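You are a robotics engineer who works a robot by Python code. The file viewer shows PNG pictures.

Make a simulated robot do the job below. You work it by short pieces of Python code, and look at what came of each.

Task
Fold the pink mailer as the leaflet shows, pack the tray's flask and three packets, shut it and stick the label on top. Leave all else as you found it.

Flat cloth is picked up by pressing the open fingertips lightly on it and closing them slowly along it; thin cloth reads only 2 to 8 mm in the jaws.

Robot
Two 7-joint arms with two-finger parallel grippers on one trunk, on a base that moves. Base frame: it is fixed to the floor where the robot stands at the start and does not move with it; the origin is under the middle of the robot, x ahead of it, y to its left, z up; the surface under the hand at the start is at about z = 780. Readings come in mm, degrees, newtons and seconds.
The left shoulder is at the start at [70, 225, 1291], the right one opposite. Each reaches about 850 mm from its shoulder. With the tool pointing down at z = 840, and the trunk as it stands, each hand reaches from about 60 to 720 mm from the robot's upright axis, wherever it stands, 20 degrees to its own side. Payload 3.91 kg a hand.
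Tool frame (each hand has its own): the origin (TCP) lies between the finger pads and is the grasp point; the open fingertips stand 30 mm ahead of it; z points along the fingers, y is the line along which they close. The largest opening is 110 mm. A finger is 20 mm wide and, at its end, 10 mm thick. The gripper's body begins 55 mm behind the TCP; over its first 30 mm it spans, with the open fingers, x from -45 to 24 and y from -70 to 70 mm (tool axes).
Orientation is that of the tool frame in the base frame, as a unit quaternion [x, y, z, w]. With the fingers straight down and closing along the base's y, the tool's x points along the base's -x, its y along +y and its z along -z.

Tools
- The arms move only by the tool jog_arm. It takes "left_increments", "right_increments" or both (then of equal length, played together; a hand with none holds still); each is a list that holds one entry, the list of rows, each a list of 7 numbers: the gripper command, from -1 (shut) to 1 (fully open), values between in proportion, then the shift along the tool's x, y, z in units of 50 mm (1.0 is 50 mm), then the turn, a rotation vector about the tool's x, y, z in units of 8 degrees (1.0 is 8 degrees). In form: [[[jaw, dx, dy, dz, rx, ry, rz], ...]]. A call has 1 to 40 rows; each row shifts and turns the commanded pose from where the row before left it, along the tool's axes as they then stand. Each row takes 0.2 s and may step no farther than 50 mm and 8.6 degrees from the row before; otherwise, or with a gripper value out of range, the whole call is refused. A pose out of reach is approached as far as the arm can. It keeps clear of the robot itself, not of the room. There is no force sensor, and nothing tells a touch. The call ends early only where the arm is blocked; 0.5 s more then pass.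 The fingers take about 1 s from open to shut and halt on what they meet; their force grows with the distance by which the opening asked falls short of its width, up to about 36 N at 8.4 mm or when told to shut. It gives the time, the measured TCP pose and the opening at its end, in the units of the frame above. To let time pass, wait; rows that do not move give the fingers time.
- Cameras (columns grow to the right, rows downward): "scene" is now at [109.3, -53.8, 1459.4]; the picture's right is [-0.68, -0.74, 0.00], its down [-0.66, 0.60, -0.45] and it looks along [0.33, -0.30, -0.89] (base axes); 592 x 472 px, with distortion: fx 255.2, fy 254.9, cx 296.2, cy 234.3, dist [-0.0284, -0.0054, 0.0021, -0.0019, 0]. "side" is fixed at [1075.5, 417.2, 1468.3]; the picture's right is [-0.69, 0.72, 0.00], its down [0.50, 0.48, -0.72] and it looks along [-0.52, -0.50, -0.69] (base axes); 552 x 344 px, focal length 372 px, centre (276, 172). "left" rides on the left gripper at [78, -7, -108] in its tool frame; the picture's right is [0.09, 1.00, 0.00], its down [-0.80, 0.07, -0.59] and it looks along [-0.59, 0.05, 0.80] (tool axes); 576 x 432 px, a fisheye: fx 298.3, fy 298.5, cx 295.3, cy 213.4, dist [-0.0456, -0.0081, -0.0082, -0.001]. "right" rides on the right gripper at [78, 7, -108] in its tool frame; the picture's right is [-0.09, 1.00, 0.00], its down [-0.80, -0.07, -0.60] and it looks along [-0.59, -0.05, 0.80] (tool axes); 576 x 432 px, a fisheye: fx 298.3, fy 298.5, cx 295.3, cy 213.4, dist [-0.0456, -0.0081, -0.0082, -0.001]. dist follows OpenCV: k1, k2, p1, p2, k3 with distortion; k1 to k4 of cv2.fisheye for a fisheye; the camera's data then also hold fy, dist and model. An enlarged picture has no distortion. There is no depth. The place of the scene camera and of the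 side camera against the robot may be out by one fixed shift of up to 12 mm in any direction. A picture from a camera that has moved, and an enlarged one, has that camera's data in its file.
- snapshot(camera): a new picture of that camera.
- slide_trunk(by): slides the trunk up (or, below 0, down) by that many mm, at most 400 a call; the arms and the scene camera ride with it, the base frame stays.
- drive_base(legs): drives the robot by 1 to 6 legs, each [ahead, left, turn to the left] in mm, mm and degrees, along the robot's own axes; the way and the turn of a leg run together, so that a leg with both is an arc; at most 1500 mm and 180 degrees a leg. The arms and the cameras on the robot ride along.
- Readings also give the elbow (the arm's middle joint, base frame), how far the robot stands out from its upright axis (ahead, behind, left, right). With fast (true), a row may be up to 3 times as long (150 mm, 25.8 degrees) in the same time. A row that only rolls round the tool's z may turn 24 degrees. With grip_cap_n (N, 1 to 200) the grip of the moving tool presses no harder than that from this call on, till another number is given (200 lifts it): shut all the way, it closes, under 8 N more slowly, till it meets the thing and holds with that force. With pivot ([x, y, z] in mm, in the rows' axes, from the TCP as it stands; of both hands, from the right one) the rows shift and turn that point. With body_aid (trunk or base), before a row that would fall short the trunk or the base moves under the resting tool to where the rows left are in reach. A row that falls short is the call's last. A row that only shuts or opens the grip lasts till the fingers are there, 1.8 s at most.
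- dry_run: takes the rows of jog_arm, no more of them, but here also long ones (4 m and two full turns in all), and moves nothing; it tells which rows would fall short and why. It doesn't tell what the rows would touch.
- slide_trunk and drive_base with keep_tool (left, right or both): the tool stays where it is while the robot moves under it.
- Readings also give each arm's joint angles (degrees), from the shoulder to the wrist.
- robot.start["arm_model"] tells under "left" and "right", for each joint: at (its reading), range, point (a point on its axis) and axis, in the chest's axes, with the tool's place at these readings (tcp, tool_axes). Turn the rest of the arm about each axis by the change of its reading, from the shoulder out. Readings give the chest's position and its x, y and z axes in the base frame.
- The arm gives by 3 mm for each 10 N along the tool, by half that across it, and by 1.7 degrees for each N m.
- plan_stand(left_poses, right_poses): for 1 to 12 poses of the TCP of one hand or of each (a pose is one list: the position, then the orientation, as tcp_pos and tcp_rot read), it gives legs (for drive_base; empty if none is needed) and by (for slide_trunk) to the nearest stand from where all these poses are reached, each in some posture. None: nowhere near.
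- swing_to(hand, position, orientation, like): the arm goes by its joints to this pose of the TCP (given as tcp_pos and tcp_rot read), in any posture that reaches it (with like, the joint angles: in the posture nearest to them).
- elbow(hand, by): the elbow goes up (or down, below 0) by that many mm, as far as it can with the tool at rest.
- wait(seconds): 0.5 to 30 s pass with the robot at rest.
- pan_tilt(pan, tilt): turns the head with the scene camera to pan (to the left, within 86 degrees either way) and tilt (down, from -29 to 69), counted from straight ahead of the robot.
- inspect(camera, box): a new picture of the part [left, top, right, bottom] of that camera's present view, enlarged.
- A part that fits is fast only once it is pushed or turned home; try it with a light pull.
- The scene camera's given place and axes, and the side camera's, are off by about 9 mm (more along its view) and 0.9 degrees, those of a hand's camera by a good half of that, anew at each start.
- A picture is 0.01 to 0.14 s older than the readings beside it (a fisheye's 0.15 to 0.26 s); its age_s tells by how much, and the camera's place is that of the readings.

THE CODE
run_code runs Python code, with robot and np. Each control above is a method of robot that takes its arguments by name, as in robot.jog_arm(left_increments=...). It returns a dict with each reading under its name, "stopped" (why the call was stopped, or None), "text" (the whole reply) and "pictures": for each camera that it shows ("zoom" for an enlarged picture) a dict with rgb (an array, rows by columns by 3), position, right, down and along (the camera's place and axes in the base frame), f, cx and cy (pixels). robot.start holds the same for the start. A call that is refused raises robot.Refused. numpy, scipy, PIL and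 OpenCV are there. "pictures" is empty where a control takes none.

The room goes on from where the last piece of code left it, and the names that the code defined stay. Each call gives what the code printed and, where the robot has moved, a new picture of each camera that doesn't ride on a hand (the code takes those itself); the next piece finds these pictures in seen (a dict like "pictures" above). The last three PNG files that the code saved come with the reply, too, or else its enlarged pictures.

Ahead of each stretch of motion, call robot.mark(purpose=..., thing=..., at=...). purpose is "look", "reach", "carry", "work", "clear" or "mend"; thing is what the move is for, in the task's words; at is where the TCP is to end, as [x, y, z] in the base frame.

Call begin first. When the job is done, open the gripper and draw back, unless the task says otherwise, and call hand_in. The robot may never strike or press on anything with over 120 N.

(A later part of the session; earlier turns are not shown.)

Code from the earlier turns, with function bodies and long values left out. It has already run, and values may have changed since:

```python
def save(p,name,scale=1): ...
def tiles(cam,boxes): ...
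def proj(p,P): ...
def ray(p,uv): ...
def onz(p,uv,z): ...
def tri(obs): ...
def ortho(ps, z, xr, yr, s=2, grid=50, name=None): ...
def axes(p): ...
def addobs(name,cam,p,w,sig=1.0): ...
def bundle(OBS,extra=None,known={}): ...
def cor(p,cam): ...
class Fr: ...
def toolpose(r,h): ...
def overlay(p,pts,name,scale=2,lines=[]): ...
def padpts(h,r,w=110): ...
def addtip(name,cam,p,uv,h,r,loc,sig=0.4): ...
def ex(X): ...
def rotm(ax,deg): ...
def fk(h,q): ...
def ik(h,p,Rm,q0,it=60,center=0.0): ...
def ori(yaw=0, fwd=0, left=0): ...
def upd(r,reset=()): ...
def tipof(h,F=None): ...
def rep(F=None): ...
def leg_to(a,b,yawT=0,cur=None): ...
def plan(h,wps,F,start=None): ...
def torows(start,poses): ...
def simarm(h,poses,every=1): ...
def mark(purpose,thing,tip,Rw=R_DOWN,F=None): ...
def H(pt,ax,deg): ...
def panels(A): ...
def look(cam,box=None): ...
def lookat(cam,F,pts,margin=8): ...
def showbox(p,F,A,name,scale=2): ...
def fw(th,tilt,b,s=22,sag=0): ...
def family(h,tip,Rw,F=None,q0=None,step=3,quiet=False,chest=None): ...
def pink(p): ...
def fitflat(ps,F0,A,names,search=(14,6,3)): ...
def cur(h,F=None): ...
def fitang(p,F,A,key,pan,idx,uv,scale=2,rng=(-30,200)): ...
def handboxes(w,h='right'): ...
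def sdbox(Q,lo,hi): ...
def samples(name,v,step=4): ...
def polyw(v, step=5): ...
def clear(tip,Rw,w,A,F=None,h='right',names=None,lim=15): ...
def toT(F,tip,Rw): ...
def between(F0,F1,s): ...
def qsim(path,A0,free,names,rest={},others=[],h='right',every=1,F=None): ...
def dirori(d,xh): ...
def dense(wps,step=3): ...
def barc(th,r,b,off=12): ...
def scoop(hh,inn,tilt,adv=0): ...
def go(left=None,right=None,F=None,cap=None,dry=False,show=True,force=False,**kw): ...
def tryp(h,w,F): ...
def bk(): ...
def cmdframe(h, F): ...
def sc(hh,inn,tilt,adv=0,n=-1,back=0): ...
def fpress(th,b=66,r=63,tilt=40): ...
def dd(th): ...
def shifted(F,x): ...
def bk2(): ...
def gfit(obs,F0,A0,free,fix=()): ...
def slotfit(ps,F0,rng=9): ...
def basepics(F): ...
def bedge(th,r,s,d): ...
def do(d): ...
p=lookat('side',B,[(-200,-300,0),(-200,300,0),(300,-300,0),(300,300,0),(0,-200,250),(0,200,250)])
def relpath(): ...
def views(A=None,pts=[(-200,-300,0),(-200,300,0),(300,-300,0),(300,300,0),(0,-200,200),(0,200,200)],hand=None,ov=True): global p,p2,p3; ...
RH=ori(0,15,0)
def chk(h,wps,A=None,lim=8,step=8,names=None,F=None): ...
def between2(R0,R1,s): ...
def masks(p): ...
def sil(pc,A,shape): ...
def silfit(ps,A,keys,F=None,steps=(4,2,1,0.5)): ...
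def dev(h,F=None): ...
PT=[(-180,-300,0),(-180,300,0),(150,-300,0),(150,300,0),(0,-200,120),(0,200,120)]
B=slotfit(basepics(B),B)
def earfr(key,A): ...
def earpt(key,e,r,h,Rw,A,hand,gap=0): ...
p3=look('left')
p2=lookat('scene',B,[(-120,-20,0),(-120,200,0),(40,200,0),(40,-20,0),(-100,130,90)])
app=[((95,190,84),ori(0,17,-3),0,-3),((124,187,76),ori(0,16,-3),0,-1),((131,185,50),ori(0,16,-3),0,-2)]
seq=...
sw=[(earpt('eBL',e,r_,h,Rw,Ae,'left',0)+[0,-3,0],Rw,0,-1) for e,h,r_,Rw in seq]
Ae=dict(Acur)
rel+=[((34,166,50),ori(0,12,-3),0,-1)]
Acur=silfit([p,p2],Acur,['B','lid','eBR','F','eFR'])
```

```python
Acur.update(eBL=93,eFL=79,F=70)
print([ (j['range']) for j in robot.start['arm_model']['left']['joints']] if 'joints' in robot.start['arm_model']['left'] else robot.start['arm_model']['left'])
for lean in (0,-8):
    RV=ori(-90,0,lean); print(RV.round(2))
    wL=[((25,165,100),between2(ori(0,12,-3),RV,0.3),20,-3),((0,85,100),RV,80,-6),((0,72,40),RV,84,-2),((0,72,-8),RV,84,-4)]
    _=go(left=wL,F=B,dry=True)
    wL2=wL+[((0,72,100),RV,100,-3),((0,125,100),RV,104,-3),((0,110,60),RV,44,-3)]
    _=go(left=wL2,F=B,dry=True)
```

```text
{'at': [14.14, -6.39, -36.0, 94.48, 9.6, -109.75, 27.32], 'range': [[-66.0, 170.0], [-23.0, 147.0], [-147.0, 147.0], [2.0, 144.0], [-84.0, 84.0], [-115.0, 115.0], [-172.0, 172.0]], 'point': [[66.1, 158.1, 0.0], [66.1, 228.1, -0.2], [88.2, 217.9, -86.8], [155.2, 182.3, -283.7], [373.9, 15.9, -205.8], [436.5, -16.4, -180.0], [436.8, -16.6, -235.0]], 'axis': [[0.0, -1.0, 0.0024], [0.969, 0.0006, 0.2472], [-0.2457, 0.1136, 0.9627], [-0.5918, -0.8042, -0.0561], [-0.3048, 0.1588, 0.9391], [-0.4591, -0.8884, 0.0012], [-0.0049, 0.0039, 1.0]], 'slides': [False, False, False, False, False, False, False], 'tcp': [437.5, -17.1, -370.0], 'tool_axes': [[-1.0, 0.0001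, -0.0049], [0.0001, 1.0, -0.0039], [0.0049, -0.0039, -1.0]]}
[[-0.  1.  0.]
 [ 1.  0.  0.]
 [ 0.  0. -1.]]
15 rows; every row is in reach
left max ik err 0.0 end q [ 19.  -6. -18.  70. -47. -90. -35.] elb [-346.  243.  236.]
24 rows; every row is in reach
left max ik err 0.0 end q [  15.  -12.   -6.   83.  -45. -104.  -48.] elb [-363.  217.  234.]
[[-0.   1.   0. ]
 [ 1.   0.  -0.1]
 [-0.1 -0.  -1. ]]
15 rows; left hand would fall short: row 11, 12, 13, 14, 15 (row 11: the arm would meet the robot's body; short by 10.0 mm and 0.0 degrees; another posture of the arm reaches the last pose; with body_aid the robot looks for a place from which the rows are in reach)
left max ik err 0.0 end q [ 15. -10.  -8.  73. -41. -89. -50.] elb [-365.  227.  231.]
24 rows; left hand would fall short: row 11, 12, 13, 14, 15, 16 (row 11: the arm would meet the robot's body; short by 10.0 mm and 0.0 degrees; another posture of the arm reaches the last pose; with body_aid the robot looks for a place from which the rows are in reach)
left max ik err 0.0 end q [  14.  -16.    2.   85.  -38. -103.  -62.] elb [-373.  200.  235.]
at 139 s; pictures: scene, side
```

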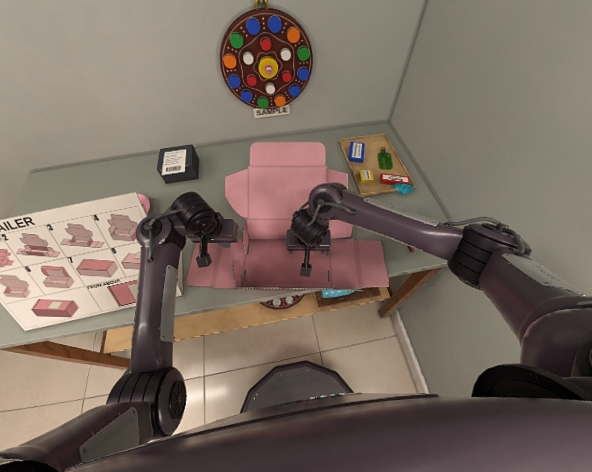

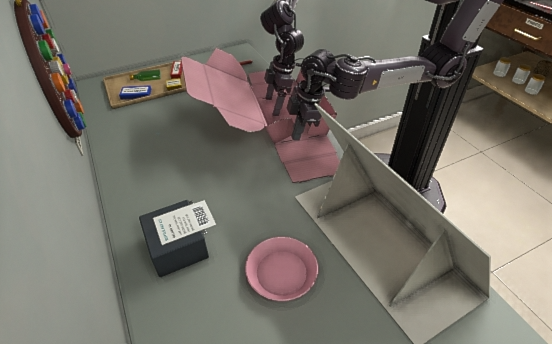

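```python
RV=ori(-90,0,0)
wL=[((28,166,104),between2(ori(0,12,-3),RV,0.3),20,-4),((0,84,106),RV,80,-7),((0,76,45),RV,84,-2),((0,76,12),RV,84,-2),((0,76,-8.5),RV,84,-3)]
Ae=dict(Acur)
Rb=ori(0,22,26)
wR=[(cur('right',B)[0],RH,84,-3),((42,-64,25),RH,84,-1),((45,-115,85),ori(0,17,10),30,-4),((95,-188,92),ori(0,20,22),0,-4),((130,-188,76),Rb,0,-2),((137,-184,52),Rb,0,-2)]
chk('right',wR,lim=6); chk('left',wL,lim=8)
_=go(left=wL,right=wR,F=B,dry=True)
Ae['B']=74
seq=[(10,52,58,ori(0,19,22)),(26,49,56,ori(0,16,19)),(42,46,54,ori(0,14,16)),(58,43,54,ori(0,13,14)),(74,40,54,ori(0,12,12)),(90,36,54,ori(0,12,11)),(106,32,54,ori(0,12,10)),(121,28,54,ori(0,12,10)),(135,24,54,ori(0,12,10)),(148,20,54,ori(0,12,10)),(159,17,54,ori(0,12,10))]
sw=[(earpt('eBR',e,r_,h,Rw,Ae,'right',0)+[-1,-2,0],Rw,0,-1) for e,h,r_,Rw in seq]
_=qsim(dense([w_[:3] for w_ in wR[-2:]+sw],4),Acur,['B','lid','eBR','wR'],['B','lid','eBR','wR'],rest={'B':71,'lid':-33,'eBR':-7,'wR':37},every=4)
```

```text
right [ 42. -63.  -6.] 84 {'base': '-5 tip-', 'z': '-8 tip+'}
right [ 42. -63.   2.] 84 {'base': '-2 tip+', 'z': '-0 tip+'}
right [ 42. -63.  10.] 84 {'base': '5 tip-'}
left [ 0. 76.  5.] 84 {'base': '3 tip+', 'z': '5 tip+'}
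left [ 0. 76. -2.] 84 {'base': '-4 tip+', 'z': '-2 tip+'}
left [ 0. 76. -8.] 84 {'base': '-6 tip+', 'z': '-8 tip+'}
18 rows; every row is in reach
left max ik err 0.0 end q [ 19.  -6. -17.  70. -47. -90. -36.] elb [-347.  245.  235.]
right max ik err 0.0 end q [ 34.  55. -53.  87. -42. -13. 113.] elb [-346. -407.  368.]
0 [ 131. -187.   73.] {'B': 68, 'lid': -35, 'eBR': -7, 'wR': 37} []
4 [ 135. -185.   59.] {'B': 68, 'lid': -35, 'eBR': -7, 'wR': 37} []
8 [ 130. -184.   51.] {'B': 68, 'lid': -35, 'eBR': -7, 'wR': 37} []
12 [ 115. -185.   49.] {'B': 71, 'lid': -35, 'eBR': 2, 'wR': 37} ['eBR:tip+ 0.5N']
16 [ 101. -186.   48.] {'B': 75, 'lid': -35, 'eBR': 12, 'wR': 37} ['eBR:tip+ 0.8N']
20 [  87. -185.   49.] {'B': 78, 'lid': -35, 'eBR': 21, 'wR': 37} ['eBR:tip+ 1.2N']
24 [  73. -180.   51.] {'B': 81, 'lid': -35, 'eBR': 32, 'wR': 37} ['eBR:tip+ 2.0N']
28 [  60. -172.   52.] {'B': 83, 'lid': -35, 'eBR': 44, 'wR': 37} ['eBR:tip+ 2.4N']
32 [  49. -161.   53.] {'B': 67, 'lid': -35, 'eBR': 66, 'wR': 37} ['eBR:fin+ 11.4N']
36 [  41. -149.   52.] {'B': 67, 'lid': -35, 'eBR': 78, 'wR': 37} ['eBR:fin+ 1.5N']
40 [  36. -136.   50.] {'B': 69, 'lid': -35, 'eBR': 88, 'wR': 37} ['eBR:fin+ 1.1N', 'eBR:tip+ 0.7N']
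44 [  34. -121.   47.] {'B': 64, 'lid': -35, 'eBR': 102, 'wR': 37} ['eBR:tip+ 2.1N']
48 [  35. -109.   43.] {'B': 66, 'lid': -35, 'eBR': 115, 'wR': 37} ['eBR:tip+ 2.4N']
52 [ 39. -96.  37.] {'B': 66, 'lid': -35, 'eBR': 129, 'wR': 37} ['eBR:tip+ 2.9N']
56 [ 46. -86.  31.] {'B': 60, 'lid': -35, 'eBR': 140, 'wR': 37} ['eBR:tip+ 4.2N']
59 [ 53. -79.  26.] {'B': 63, 'lid': -35, 'eBR': 152, 'wR': 37} ['eBR:tip+ 2.5N']
at 139 s; pictures: scene, side
```

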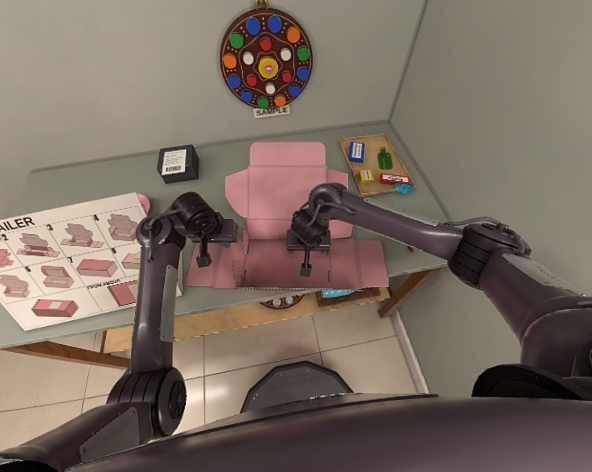

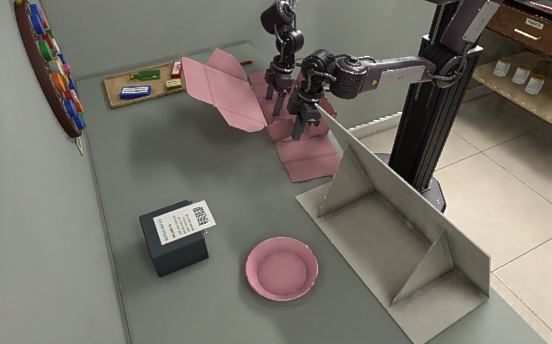

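```python
mark('reach','mailer base and right rear ear',wR[-1][0],wR[-1][1],B)
r=go(left=wL,right=wR,F=B)
B=slotfit(basepics(B),B)
views(hand='right',pts=PT)
```

```text
Traceback (most recent call last):
  File "code95", line 2, in <module>
    r=go(left=wL,right=wR,F=B)
  File "code36", line 17, in go
    r=upd(robot.jog_arm(**args,**kw))
          ~~~~~~~~~~~~~^^^^^^^^^^^^^
Refused: row 5 steps farther than a row can; nothing moved
at 139 s; pictures: scene, side
```

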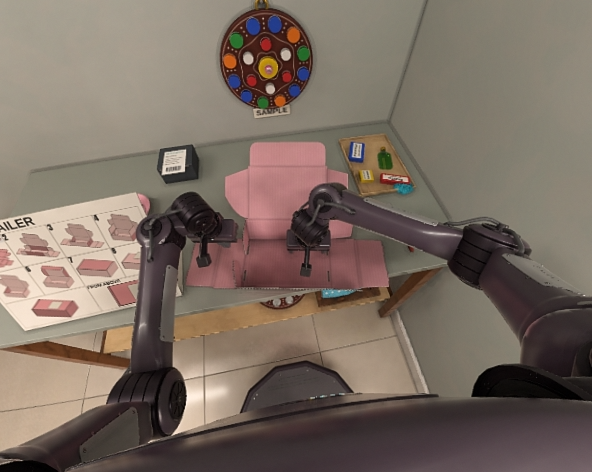

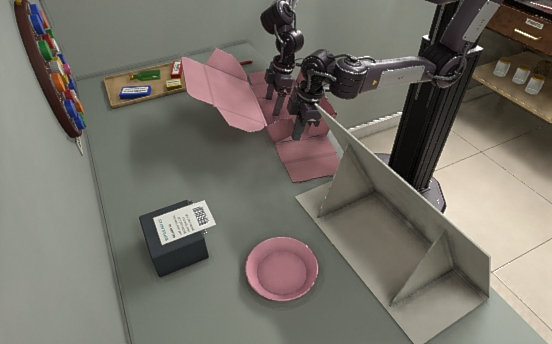

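```python
wL=[((28,166,104),between2(ori(0,12,-3),RV,0.33),20,-4),((0,84,106),RV,80,-8),((0,76,45),RV,84,-2),((0,76,12),RV,84,-2),((0,76,-8.5),RV,84,-3)]
r=go(left=wL,right=wR,F=B)
B=slotfit(basepics(B),B)
views(hand='right',pts=PT)
```

```text
left tip [ 1.2 78.3  2.6] cmd [ 0.  76.  -8.5] rot err [ 0.3 -0.   0.2] w 83.8 q [ 14.  -6. -22.  78.  -8. -93. -71.] elb [-370.  239.  226.]
right tip [ 137.4 -182.6   50.5] cmd [ 137. -184.   52.] rot err [ 0.2  0.1 -0.2] w 0.2 q [ 34.  55. -52.  88. -43. -14. 113.] elb [-343. -408.  364.]
chest [-526.2   50.2  512.1] clock 145.0 stopped None
slots 6 shift [0.14, -0.27, 0.16] res 0.9 T [-56.8  12. ] -11.17
at 145 s; pictures: scene, side, a.png, b.png, c.png
```

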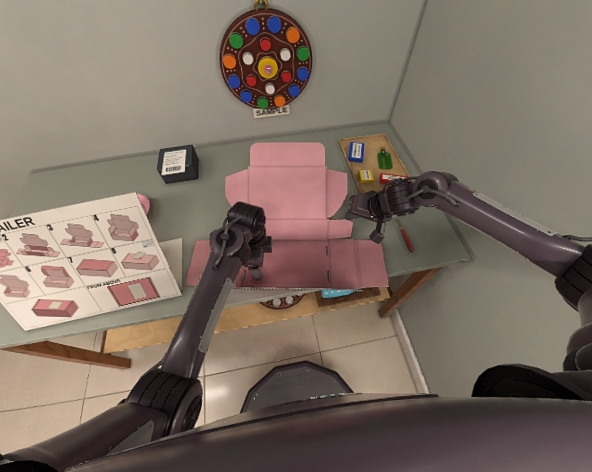

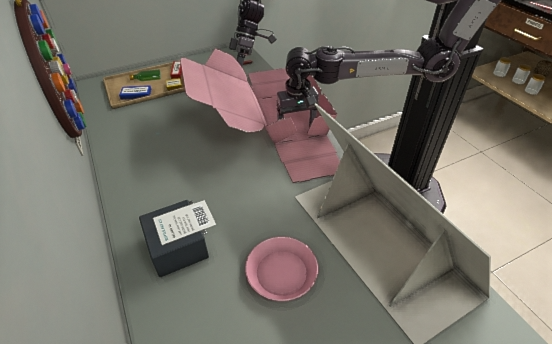

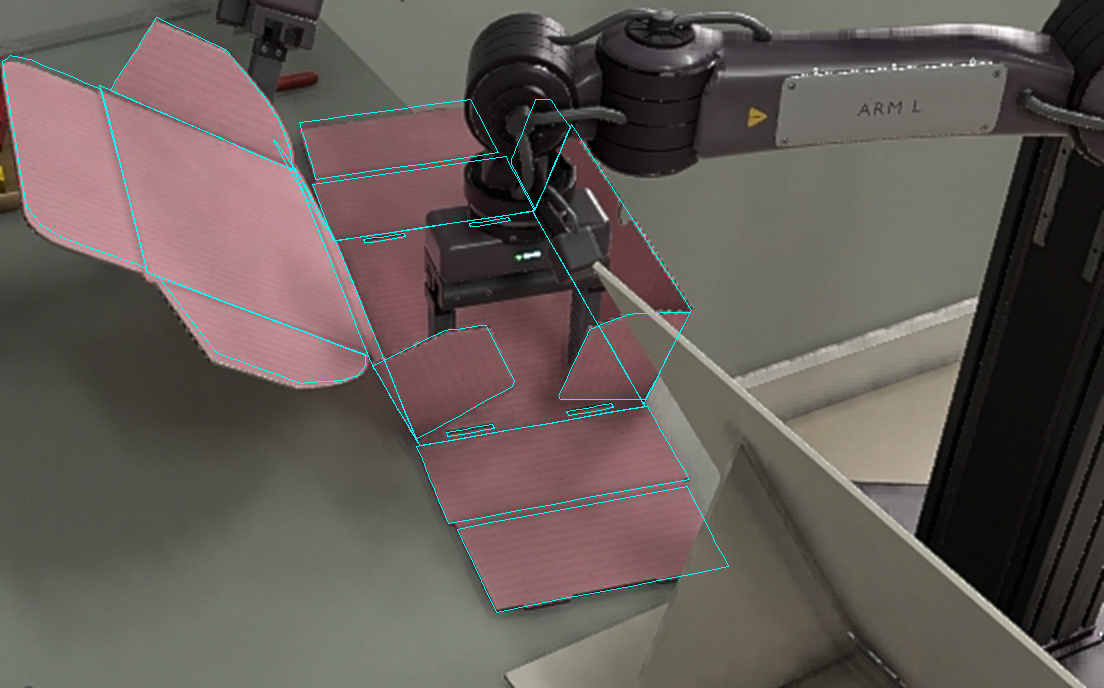

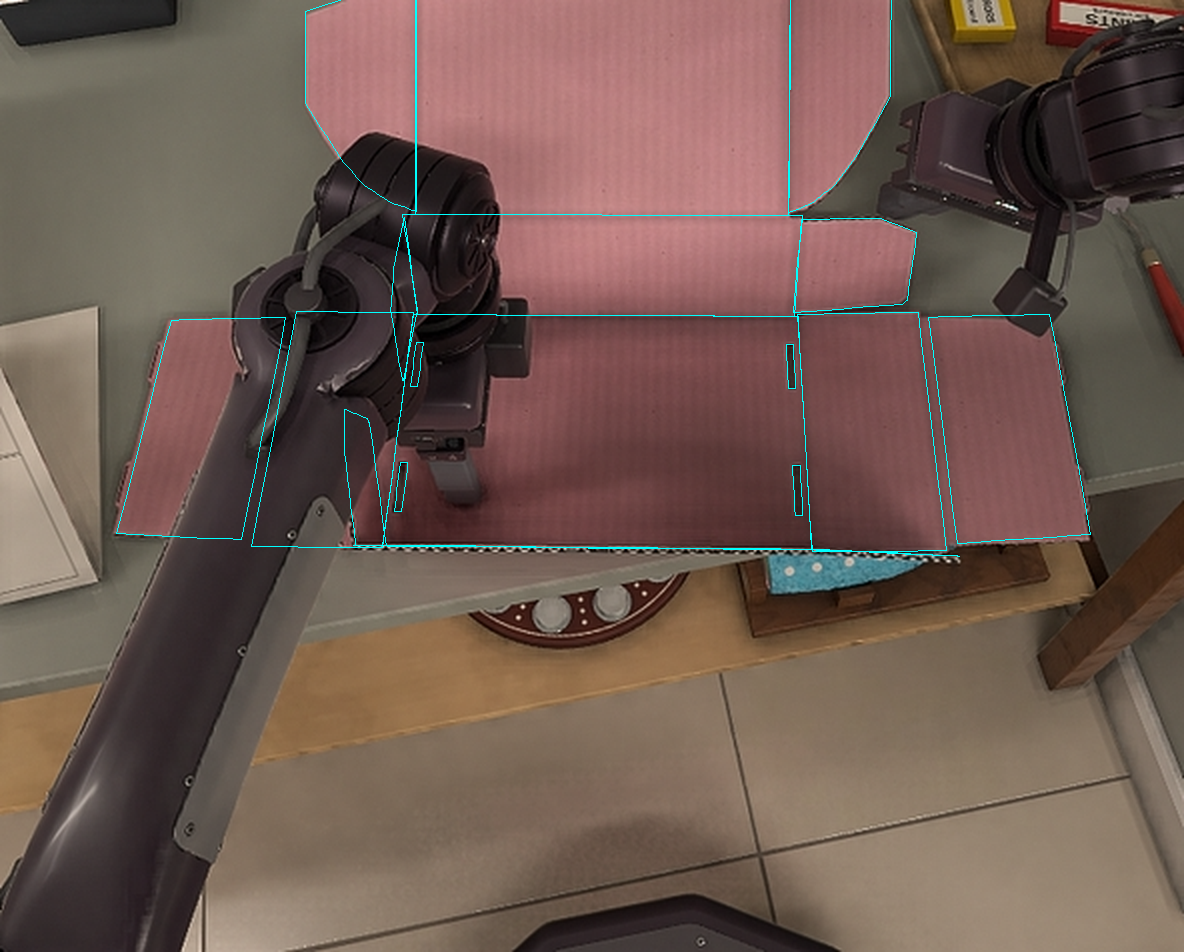

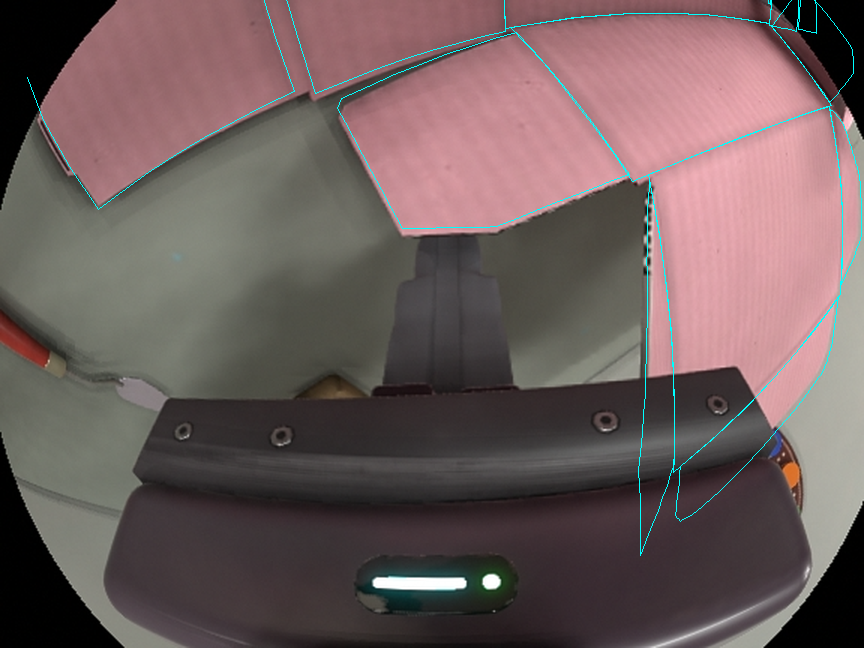

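```python
Ae=dict(Acur); Ae['B']=76
seq=[(10,52,58,ori(0,19,22)),(26,49,56,ori(0,16,19)),(42,46,54,ori(0,14,16)),(58,43,54,ori(0,13,13)),(74,40,54,ori(0,12,11)),(90,36,54,ori(0,12,10)),(106,32,54,ori(0,12,9)),(121,28,54,ori(0,12,8)),(135,24,54,ori(0,12,8)),(148,20,54,ori(0,12,8)),(159,17,54,ori(0,12,8))]
sw=[(earpt('eBR',e,r_,h,Rw,Ae,'right',0)+[-0.5,0,0],Rw,0,-1) for e,h,r_,Rw in seq]
sw[0]=sw[0][:3]+(-2,)
mark('work','mailer right rear ear',sw[-1][0],sw[-1][1],B)
r=go(right=sw,F=B)
r=upd(robot.wait(seconds=12))
Acur.update(eBR=154,B=66)
views(hand='right',pts=PT)
Acur=silfit([p,p2],Acur,['B','lid'])
showbox(p,B,Acur,'a.png',2); showbox(p2,B,Acur,'b.png',2); showbox(p3,B,Acur,'c.png',1.5)
```

```text
left tip [ 1.5 78.5  2.6] cmd [ 0.1 76.3 -8.5] rot err [ 0.3 -0.   0.2] w 83.8 q [ 14.  -6. -22.  78.  -8. -93. -71.] elb [-368.  240.  227.]
right tip [ 53.5 -76.1  26.4] cmd [ 52.5 -77.1  25. ] rot err [ 0.2  0.1 -0.2] w 0.2 q [ 43.  34. -62.  87. -67. -40. 132.] elb [-274. -328.  327.]
chest [-526.2   51.7  510.1] clock 147.7 stopped None
{'B': 65.0, 'lid': -35.5} 7962
at 160 s; pictures: scene, side, a.png, b.png, c.png
```

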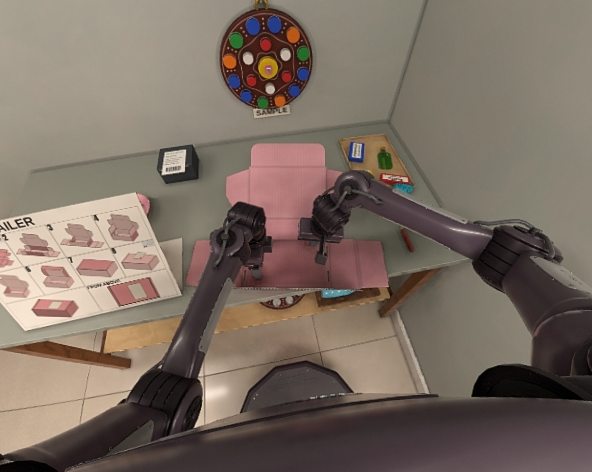

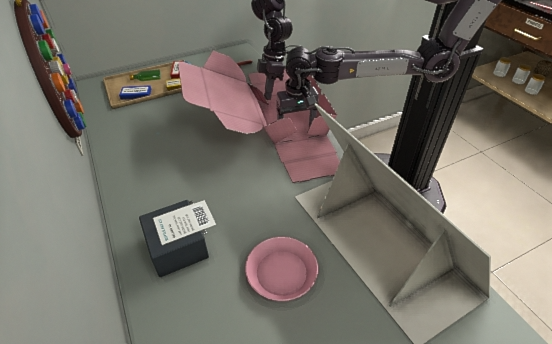

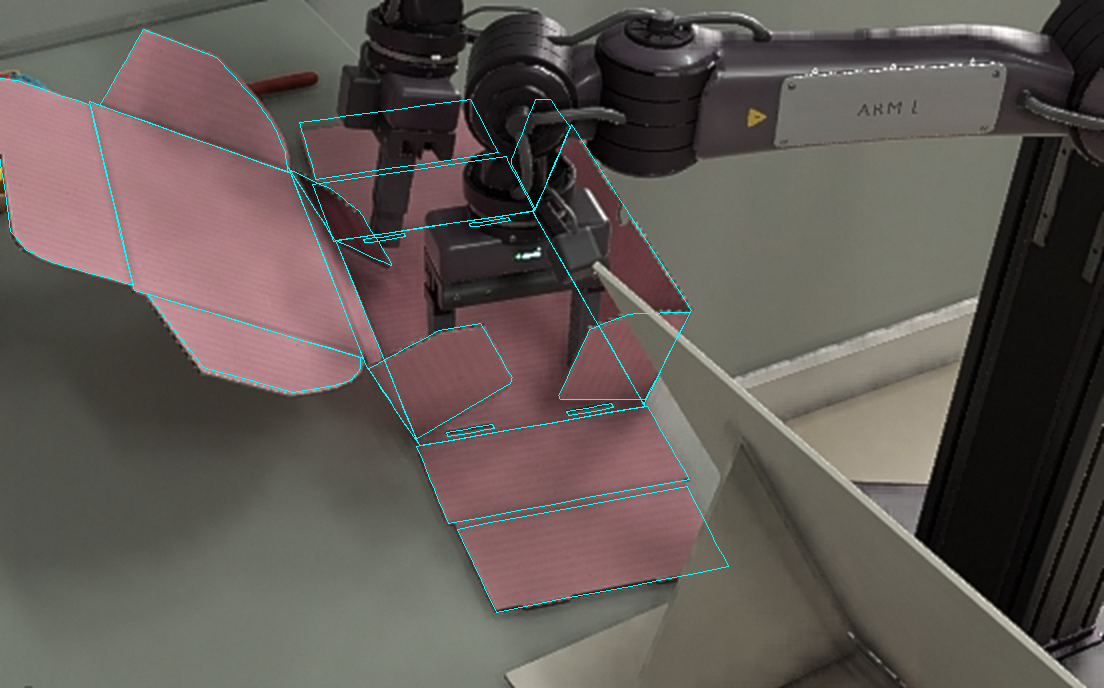

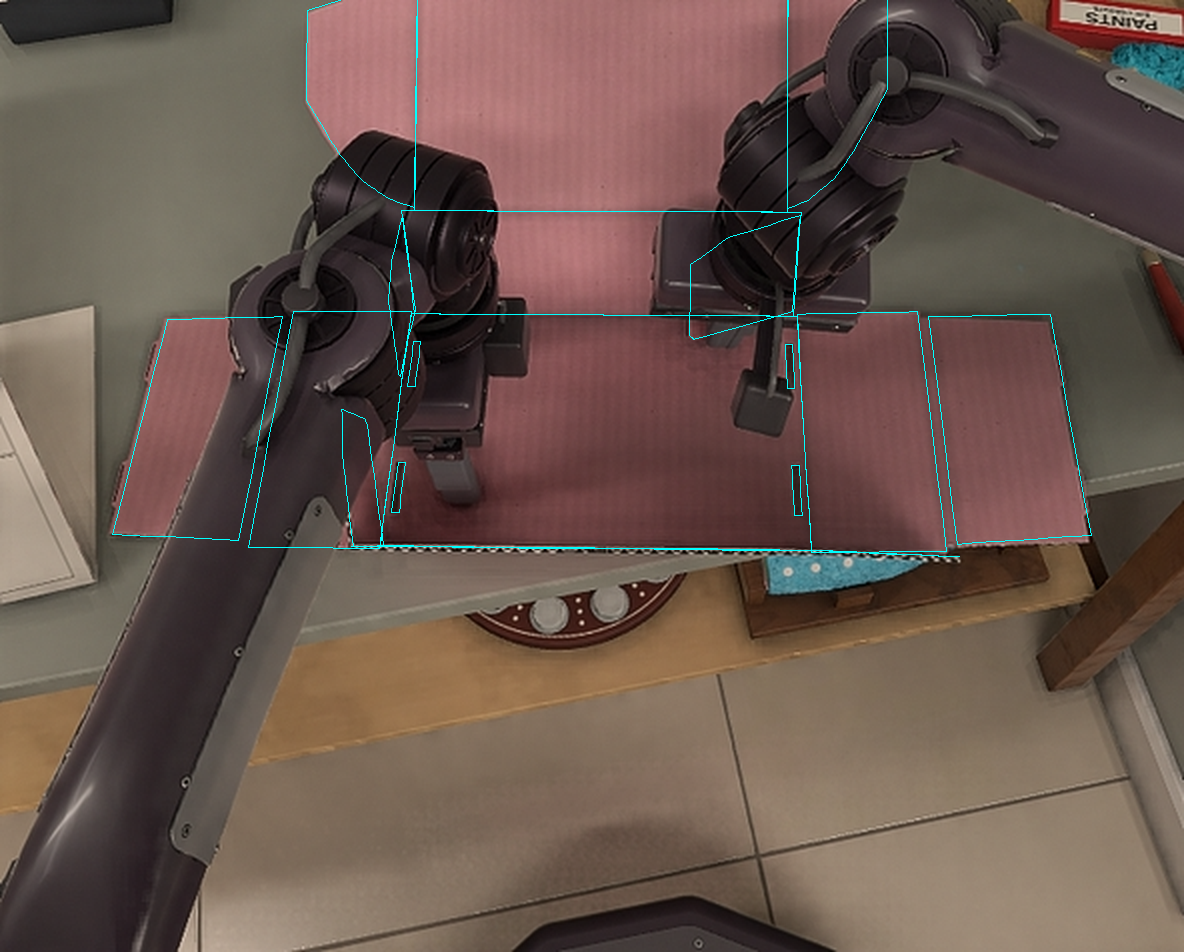

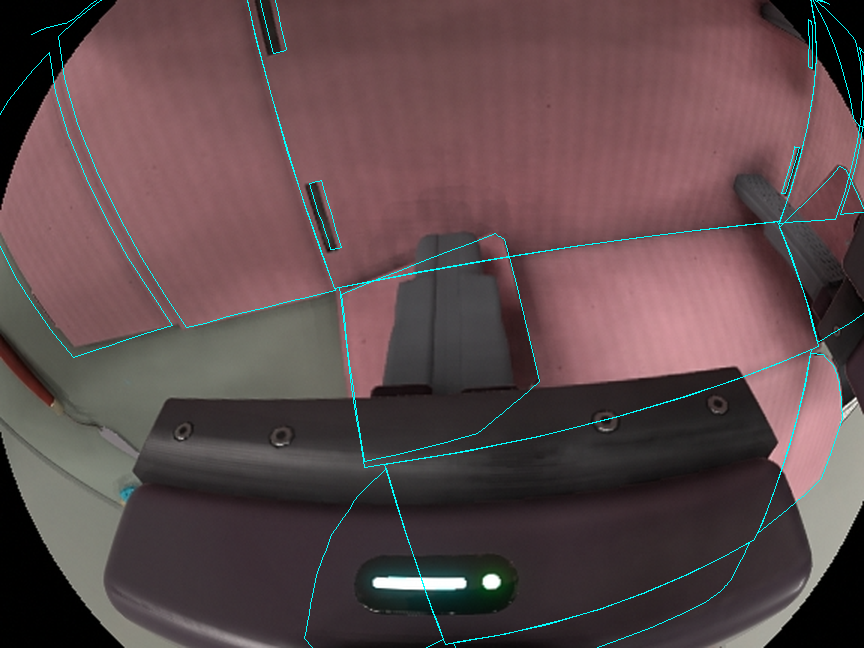

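```python
Ae=dict(Acur); Ae['B']=70
rel=[(earpt('eBR',e,54,h,Rw,Ae,'right',0)+[-0.5,0,0],Rw,0,-1) for e,h,Rw in[(141,16,ori(0,12,8)),(125,15,ori(0,12,8)),(108,14,ori(0,12,8)),(91,14,ori(0,13,8))]]
rel+=[((28,-160,42),ori(0,14,8),0,-1)]
app=[((-80,-190,88),ori(0,22,6),0,-4),((-122,-185,84),ori(0,26,5),0,-2),((-124,-179,48),ori(0,28,4),0,-2)]
A2=dict(Acur); A2.update(eBR=93,eFR=-3)
for tip,Rw,w in dense([x[:3] for x in [rel[-1]]+app],8):
    c=clear(tip,Rw,w,A2,B,'right',None,7)
    if c: print(tip.round(),c)
mark('reach','mailer right front ear',app[-1][0],app[-1][1],B)
r=go(right=rel+app,F=B)
Acur=A2
views(hand='right',pts=PT)
Acur=silfit([p,p2],Acur,['B','lid','F','eFR'])
showbox(p,B,Acur,'a.png',2); showbox(p2,B,Acur,'b.png',2); showbox(p3,B,Acur,'c.png',1.5)
```

```text
[-123. -181.   62.] {'eFR': '7 tip+'}
left tip [ 1.7 78.4  2.6] cmd [ 0.1 76.3 -8.5] rot err [ 0.3 -0.   0.2] w 83.8 q [ 14.  -6. -22.  77.  -8. -92. -71.] elb [-368.  238.  228.]
right tip [-126.  -175.9   47.9] cmd [-124. -179.   48.] rot err [0.3 0.1 0.1] w 0.2 q [ 24.  69. -88. 133.   5. -65.  96.] elb [-405. -446.  397.]
chest [-527.5   51.4  511.9] clock 163.6 stopped None
{'B': 60.5, 'lid': -35.5, 'F': 72, 'eFR': 19} 5404
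at 164 s; pictures: scene, side, a.png, b.png, c.png
```

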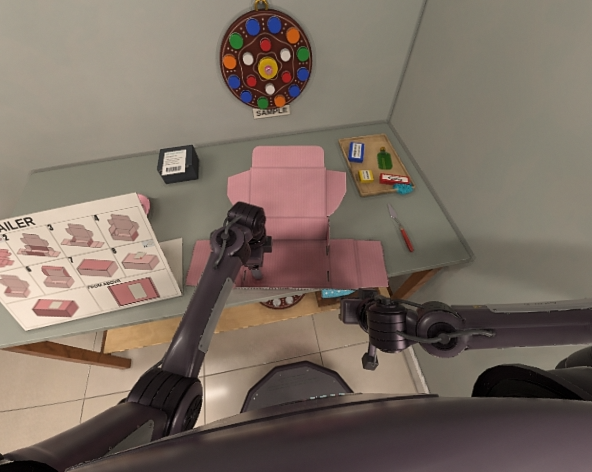

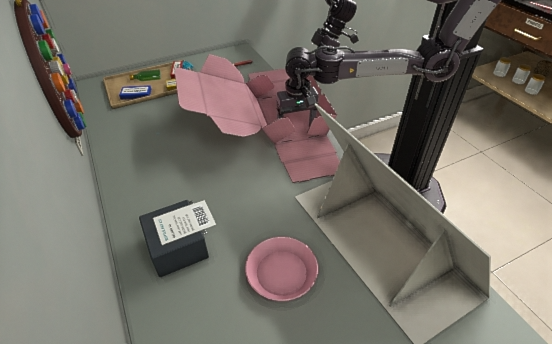

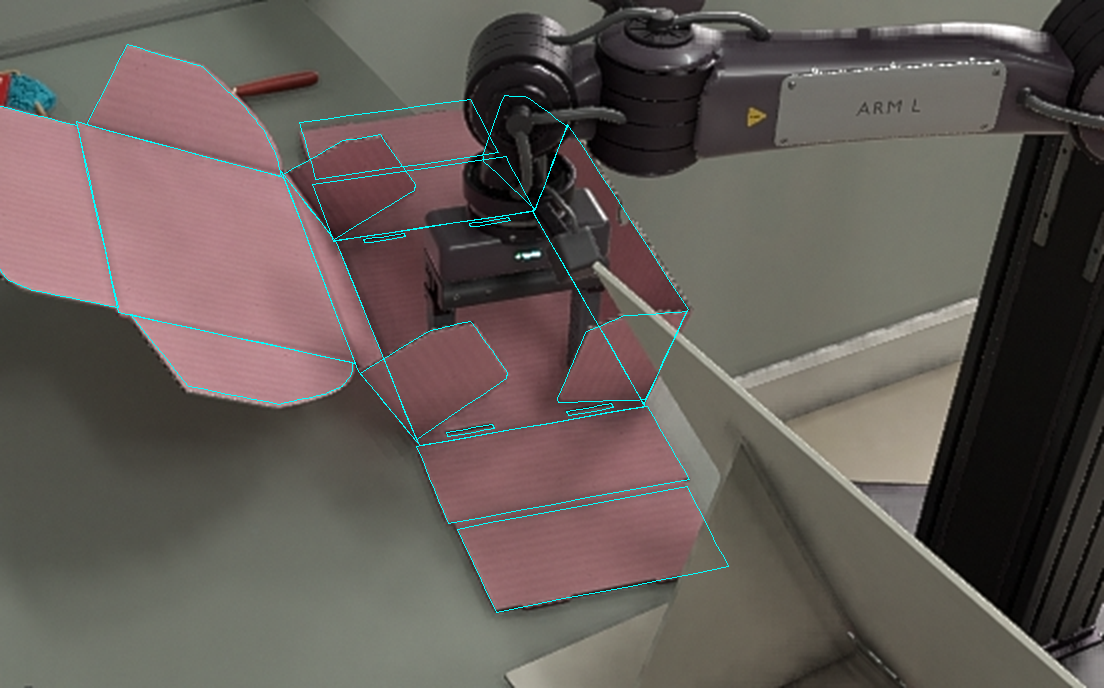

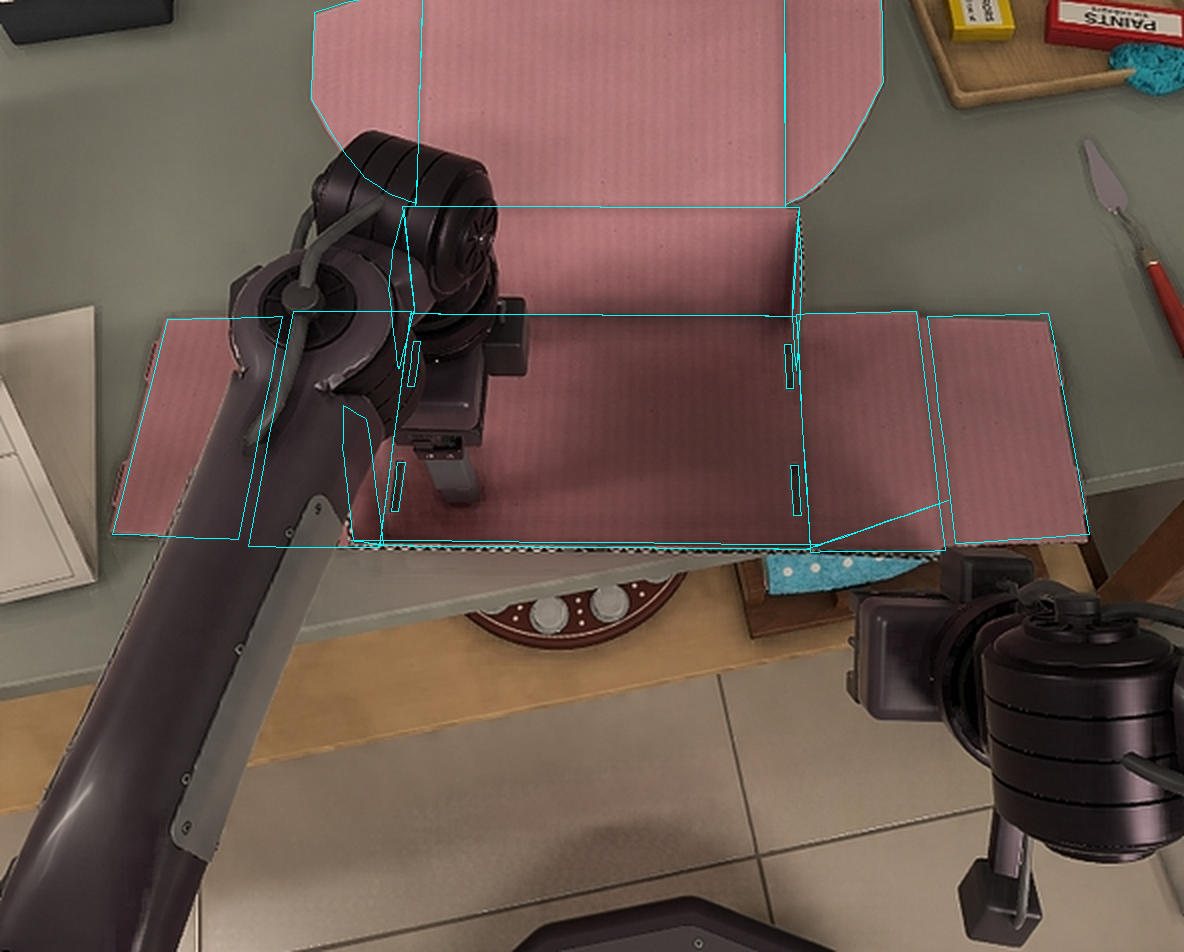

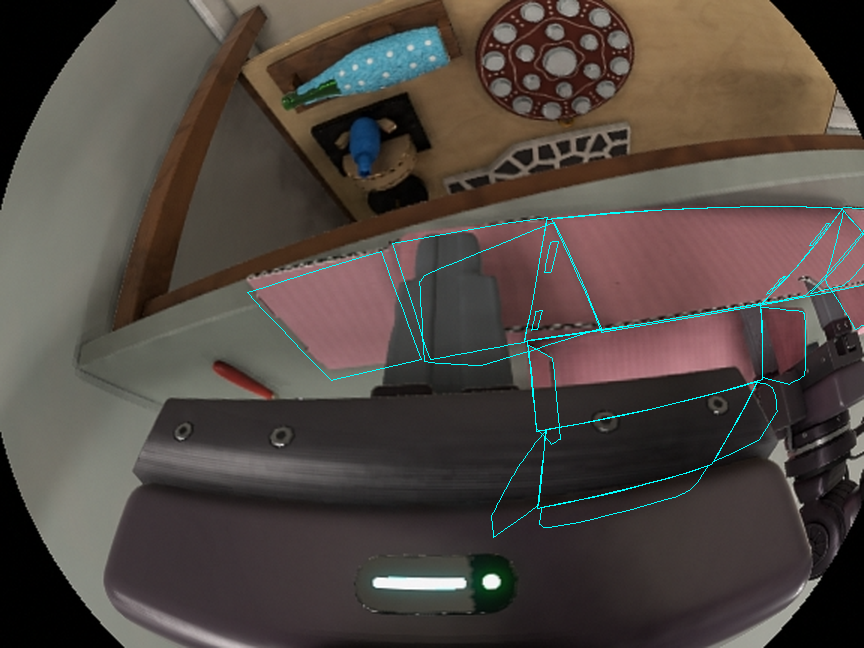

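```python
Acur.update(eFR=-3,F=70.5,eBR=92)
Ae=dict(Acur); Ae['F']=76
seq=[(8,46,ori(0,26,4)),(24,44,ori(0,24,4)),(41,42,ori(0,22,5)),(58,39,ori(0,19,7)),(75,37,ori(0,17,8)),(92,35,ori(0,15,9)),(108,32,ori(0,13,10)),(123,28,ori(0,12,10)),(136,24,ori(0,12,10)),(147,20,ori(0,12,10)),(157,17,ori(0,12,10))]
sw=[(earpt('eFR',e,54,h,Rw,Ae,'right',0)+[0.5,-1.5,0],Rw,0,-1) for e,h,Rw in seq]
sw[0]=sw[0][:3]+(-2,)
mark('work','mailer right front ear',sw[-1][0],sw[-1][1],B)
r=go(right=sw,F=B)
r=upd(robot.wait(seconds=12))
Acur.update(eFR=154,F=72)
views(hand='right',pts=PT)
```

```text
left tip [ 1.7 78.6  3.8] cmd [ 0.1 76.3 -8.5] rot err [0.1 0.1 0.3] w 83.8 q [ 14.  -6. -22.  77.  -8. -92. -71.] elb [-368.  238.  228.]
right tip [-50.9 -77.7  25.5] cmd [-49.9 -80.2  25.7] rot err [0.1 0.4 0. ] w 0.2 q [ 30.  41. -59. 107. -66. -48. 139.] elb [-327. -357.  311.]
chest [-526.3   51.   510.8] clock 166.4 stopped None
at 178 s; pictures: scene, side, a.png, b.png, c.png
```

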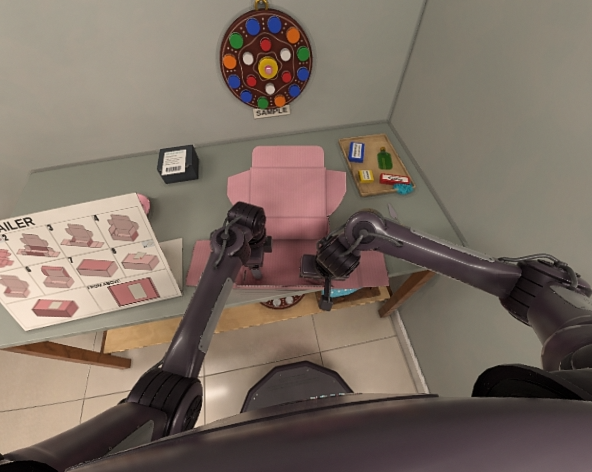

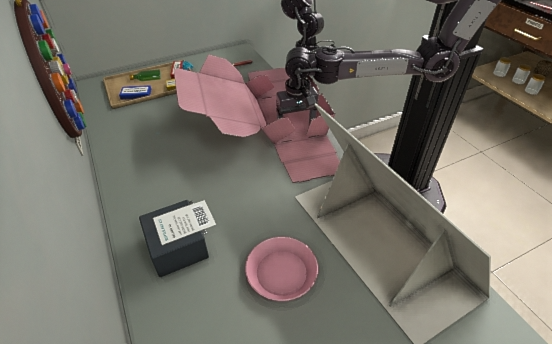

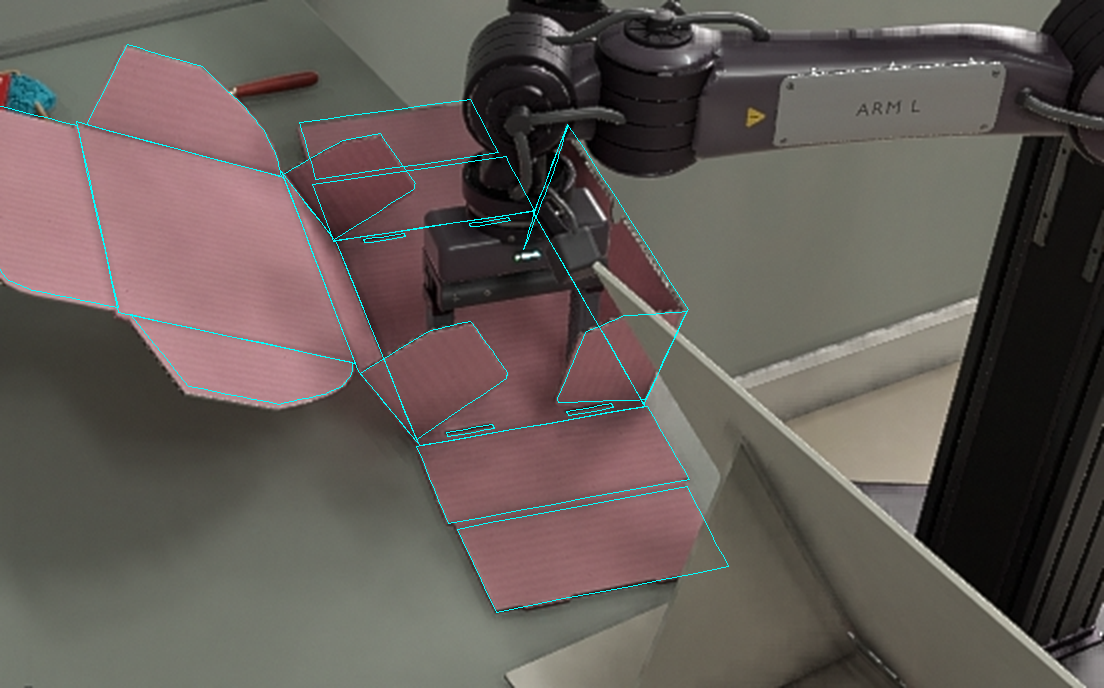

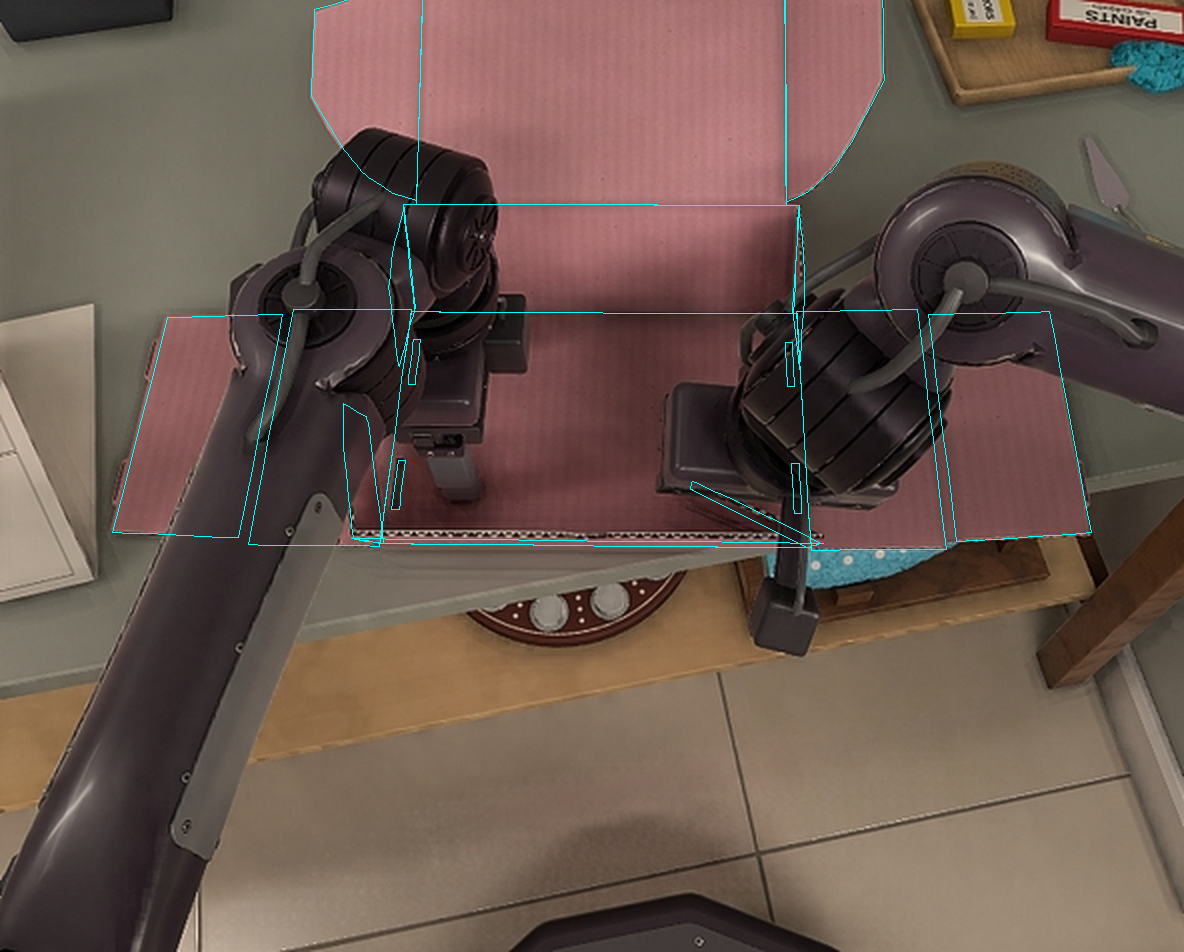

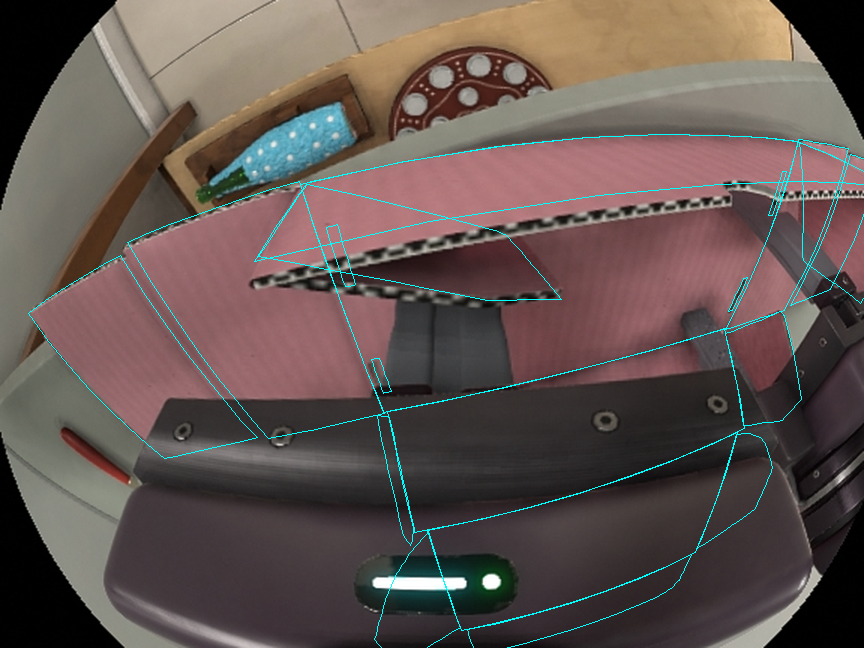

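```python
Ae=dict(Acur); Ae['F']=75
rel=[(earpt('eFR',e,54,h,Rw,Ae,'right',0)+[0.5,-1.5,0],Rw,0,-1) for e,h,Rw in[(141,15,ori(0,12,10)),(125,14,ori(0,13,10)),(108,13,ori(0,14,10)),(91,13,ori(0,16,10))]]
rel+=[((-34,-165,34),ori(0,20,10),0,-1)]
R0s=ori(0,55,8)
app=[((-85,-240,42),ori(0,40,9),0,-3),((-104,-264,8),R0s,0,-2)]
A2=dict(Acur); A2.update(eFR=94,F=70)
for tip,Rw,w in dense([x[:3] for x in [rel[-1]]+app],8):
    c=clear(tip,Rw,w,A2,B,'right',None,7)
    if c: print(tip.round(),c)
tL=cur('left',B)[0]
wL=[(tL,RV,84,-5),((2,77,30),RV,88,-2),((5,92,104),RV,102,-3),((6,124,102),RV,106,-2)]
for tip,Rw,w in dense([x[:3] for x in wL[1:]],8):
    c=clear(tip,Rw,w,A2,B,'left',None,7)
    if c: print(tip.round(),c)
_=go(left=wL,right=rel+app,F=B,dry=True)
_=go(right=rel+app+[((-62,-264,-23),R0s,0,-3)],F=B,dry=True)
```

```text
[-101. -261.   13.] {'z': '-3 cam'}
[-104. -264.    8.] {'z': '-14 cam'}
12 rows; every row is in reach
left max ik err 0.0 end q [  16.   -7.  -15.   91.   -9. -108.  -77.] elb [-362.  237.  230.]
right max ik err 0.0 end q [ -4.  62. -86. 111.  68. -28.  58.] elb [-468. -428.  356.]
13 rows; every row is in reach
right max ik err 0.0 end q [  1.  59. -83. 103.  59. -29.  65.] elb [-455. -419.  342.]
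at 178 s; pictures: scene, side
```

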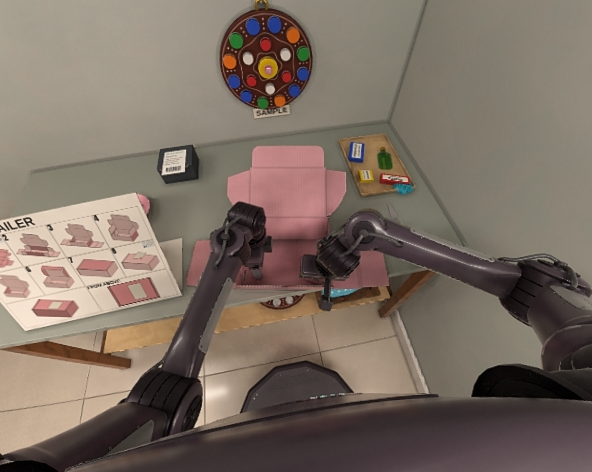

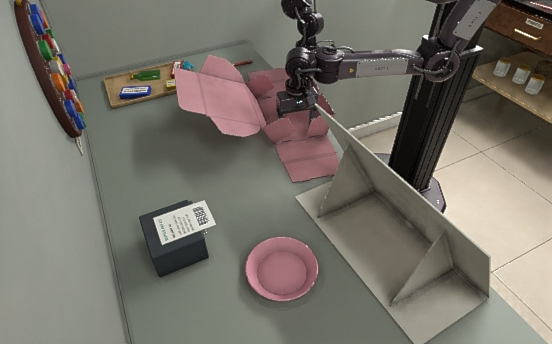

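```python
mark('reach','mailer right side wall and left ears',app[-1][0],app[-1][1],B)
r=go(left=wL,right=rel+app,F=B)
r=upd(robot.wait(seconds=0.5))
Acur=A2
B=slotfit(basepics(B),B)
views(hand='left',pts=PT)
Acur=silfit([p,p2],Acur,['B','lid','F'])
showbox(p,B,Acur,'a.png',2); showbox(p2,B,Acur,'b.png',2); showbox(p3,B,Acur,'c.png',2)
```

```text
left tip [  5.8 126.1 103. ] cmd [  6. 124. 102.] rot err [0.5 0.1 0.1] w 106.1 q [  15.   -7.  -14.   92.  -10. -109.  -76.] elb [-360.  233.  228.]
right tip [-104.1 -262.8    7.2] cmd [-104. -264.    8.] rot err [ 0.3  0.2 -0. ] w 0.2 q [ -4.  62. -86. 112.  69. -28.  57.] elb [-464. -430.  355.]
chest [-524.    50.   511.1] clock 182.0 stopped None
slots 7 shift [1.3, -0.21, 0.15] res 1.1 T [-55.6  11.5] -11.02
{'B': 61.0, 'lid': -37.0, 'F': 77} 5842
at 183 s; pictures: scene, side, a.png, b.png, c.png
```

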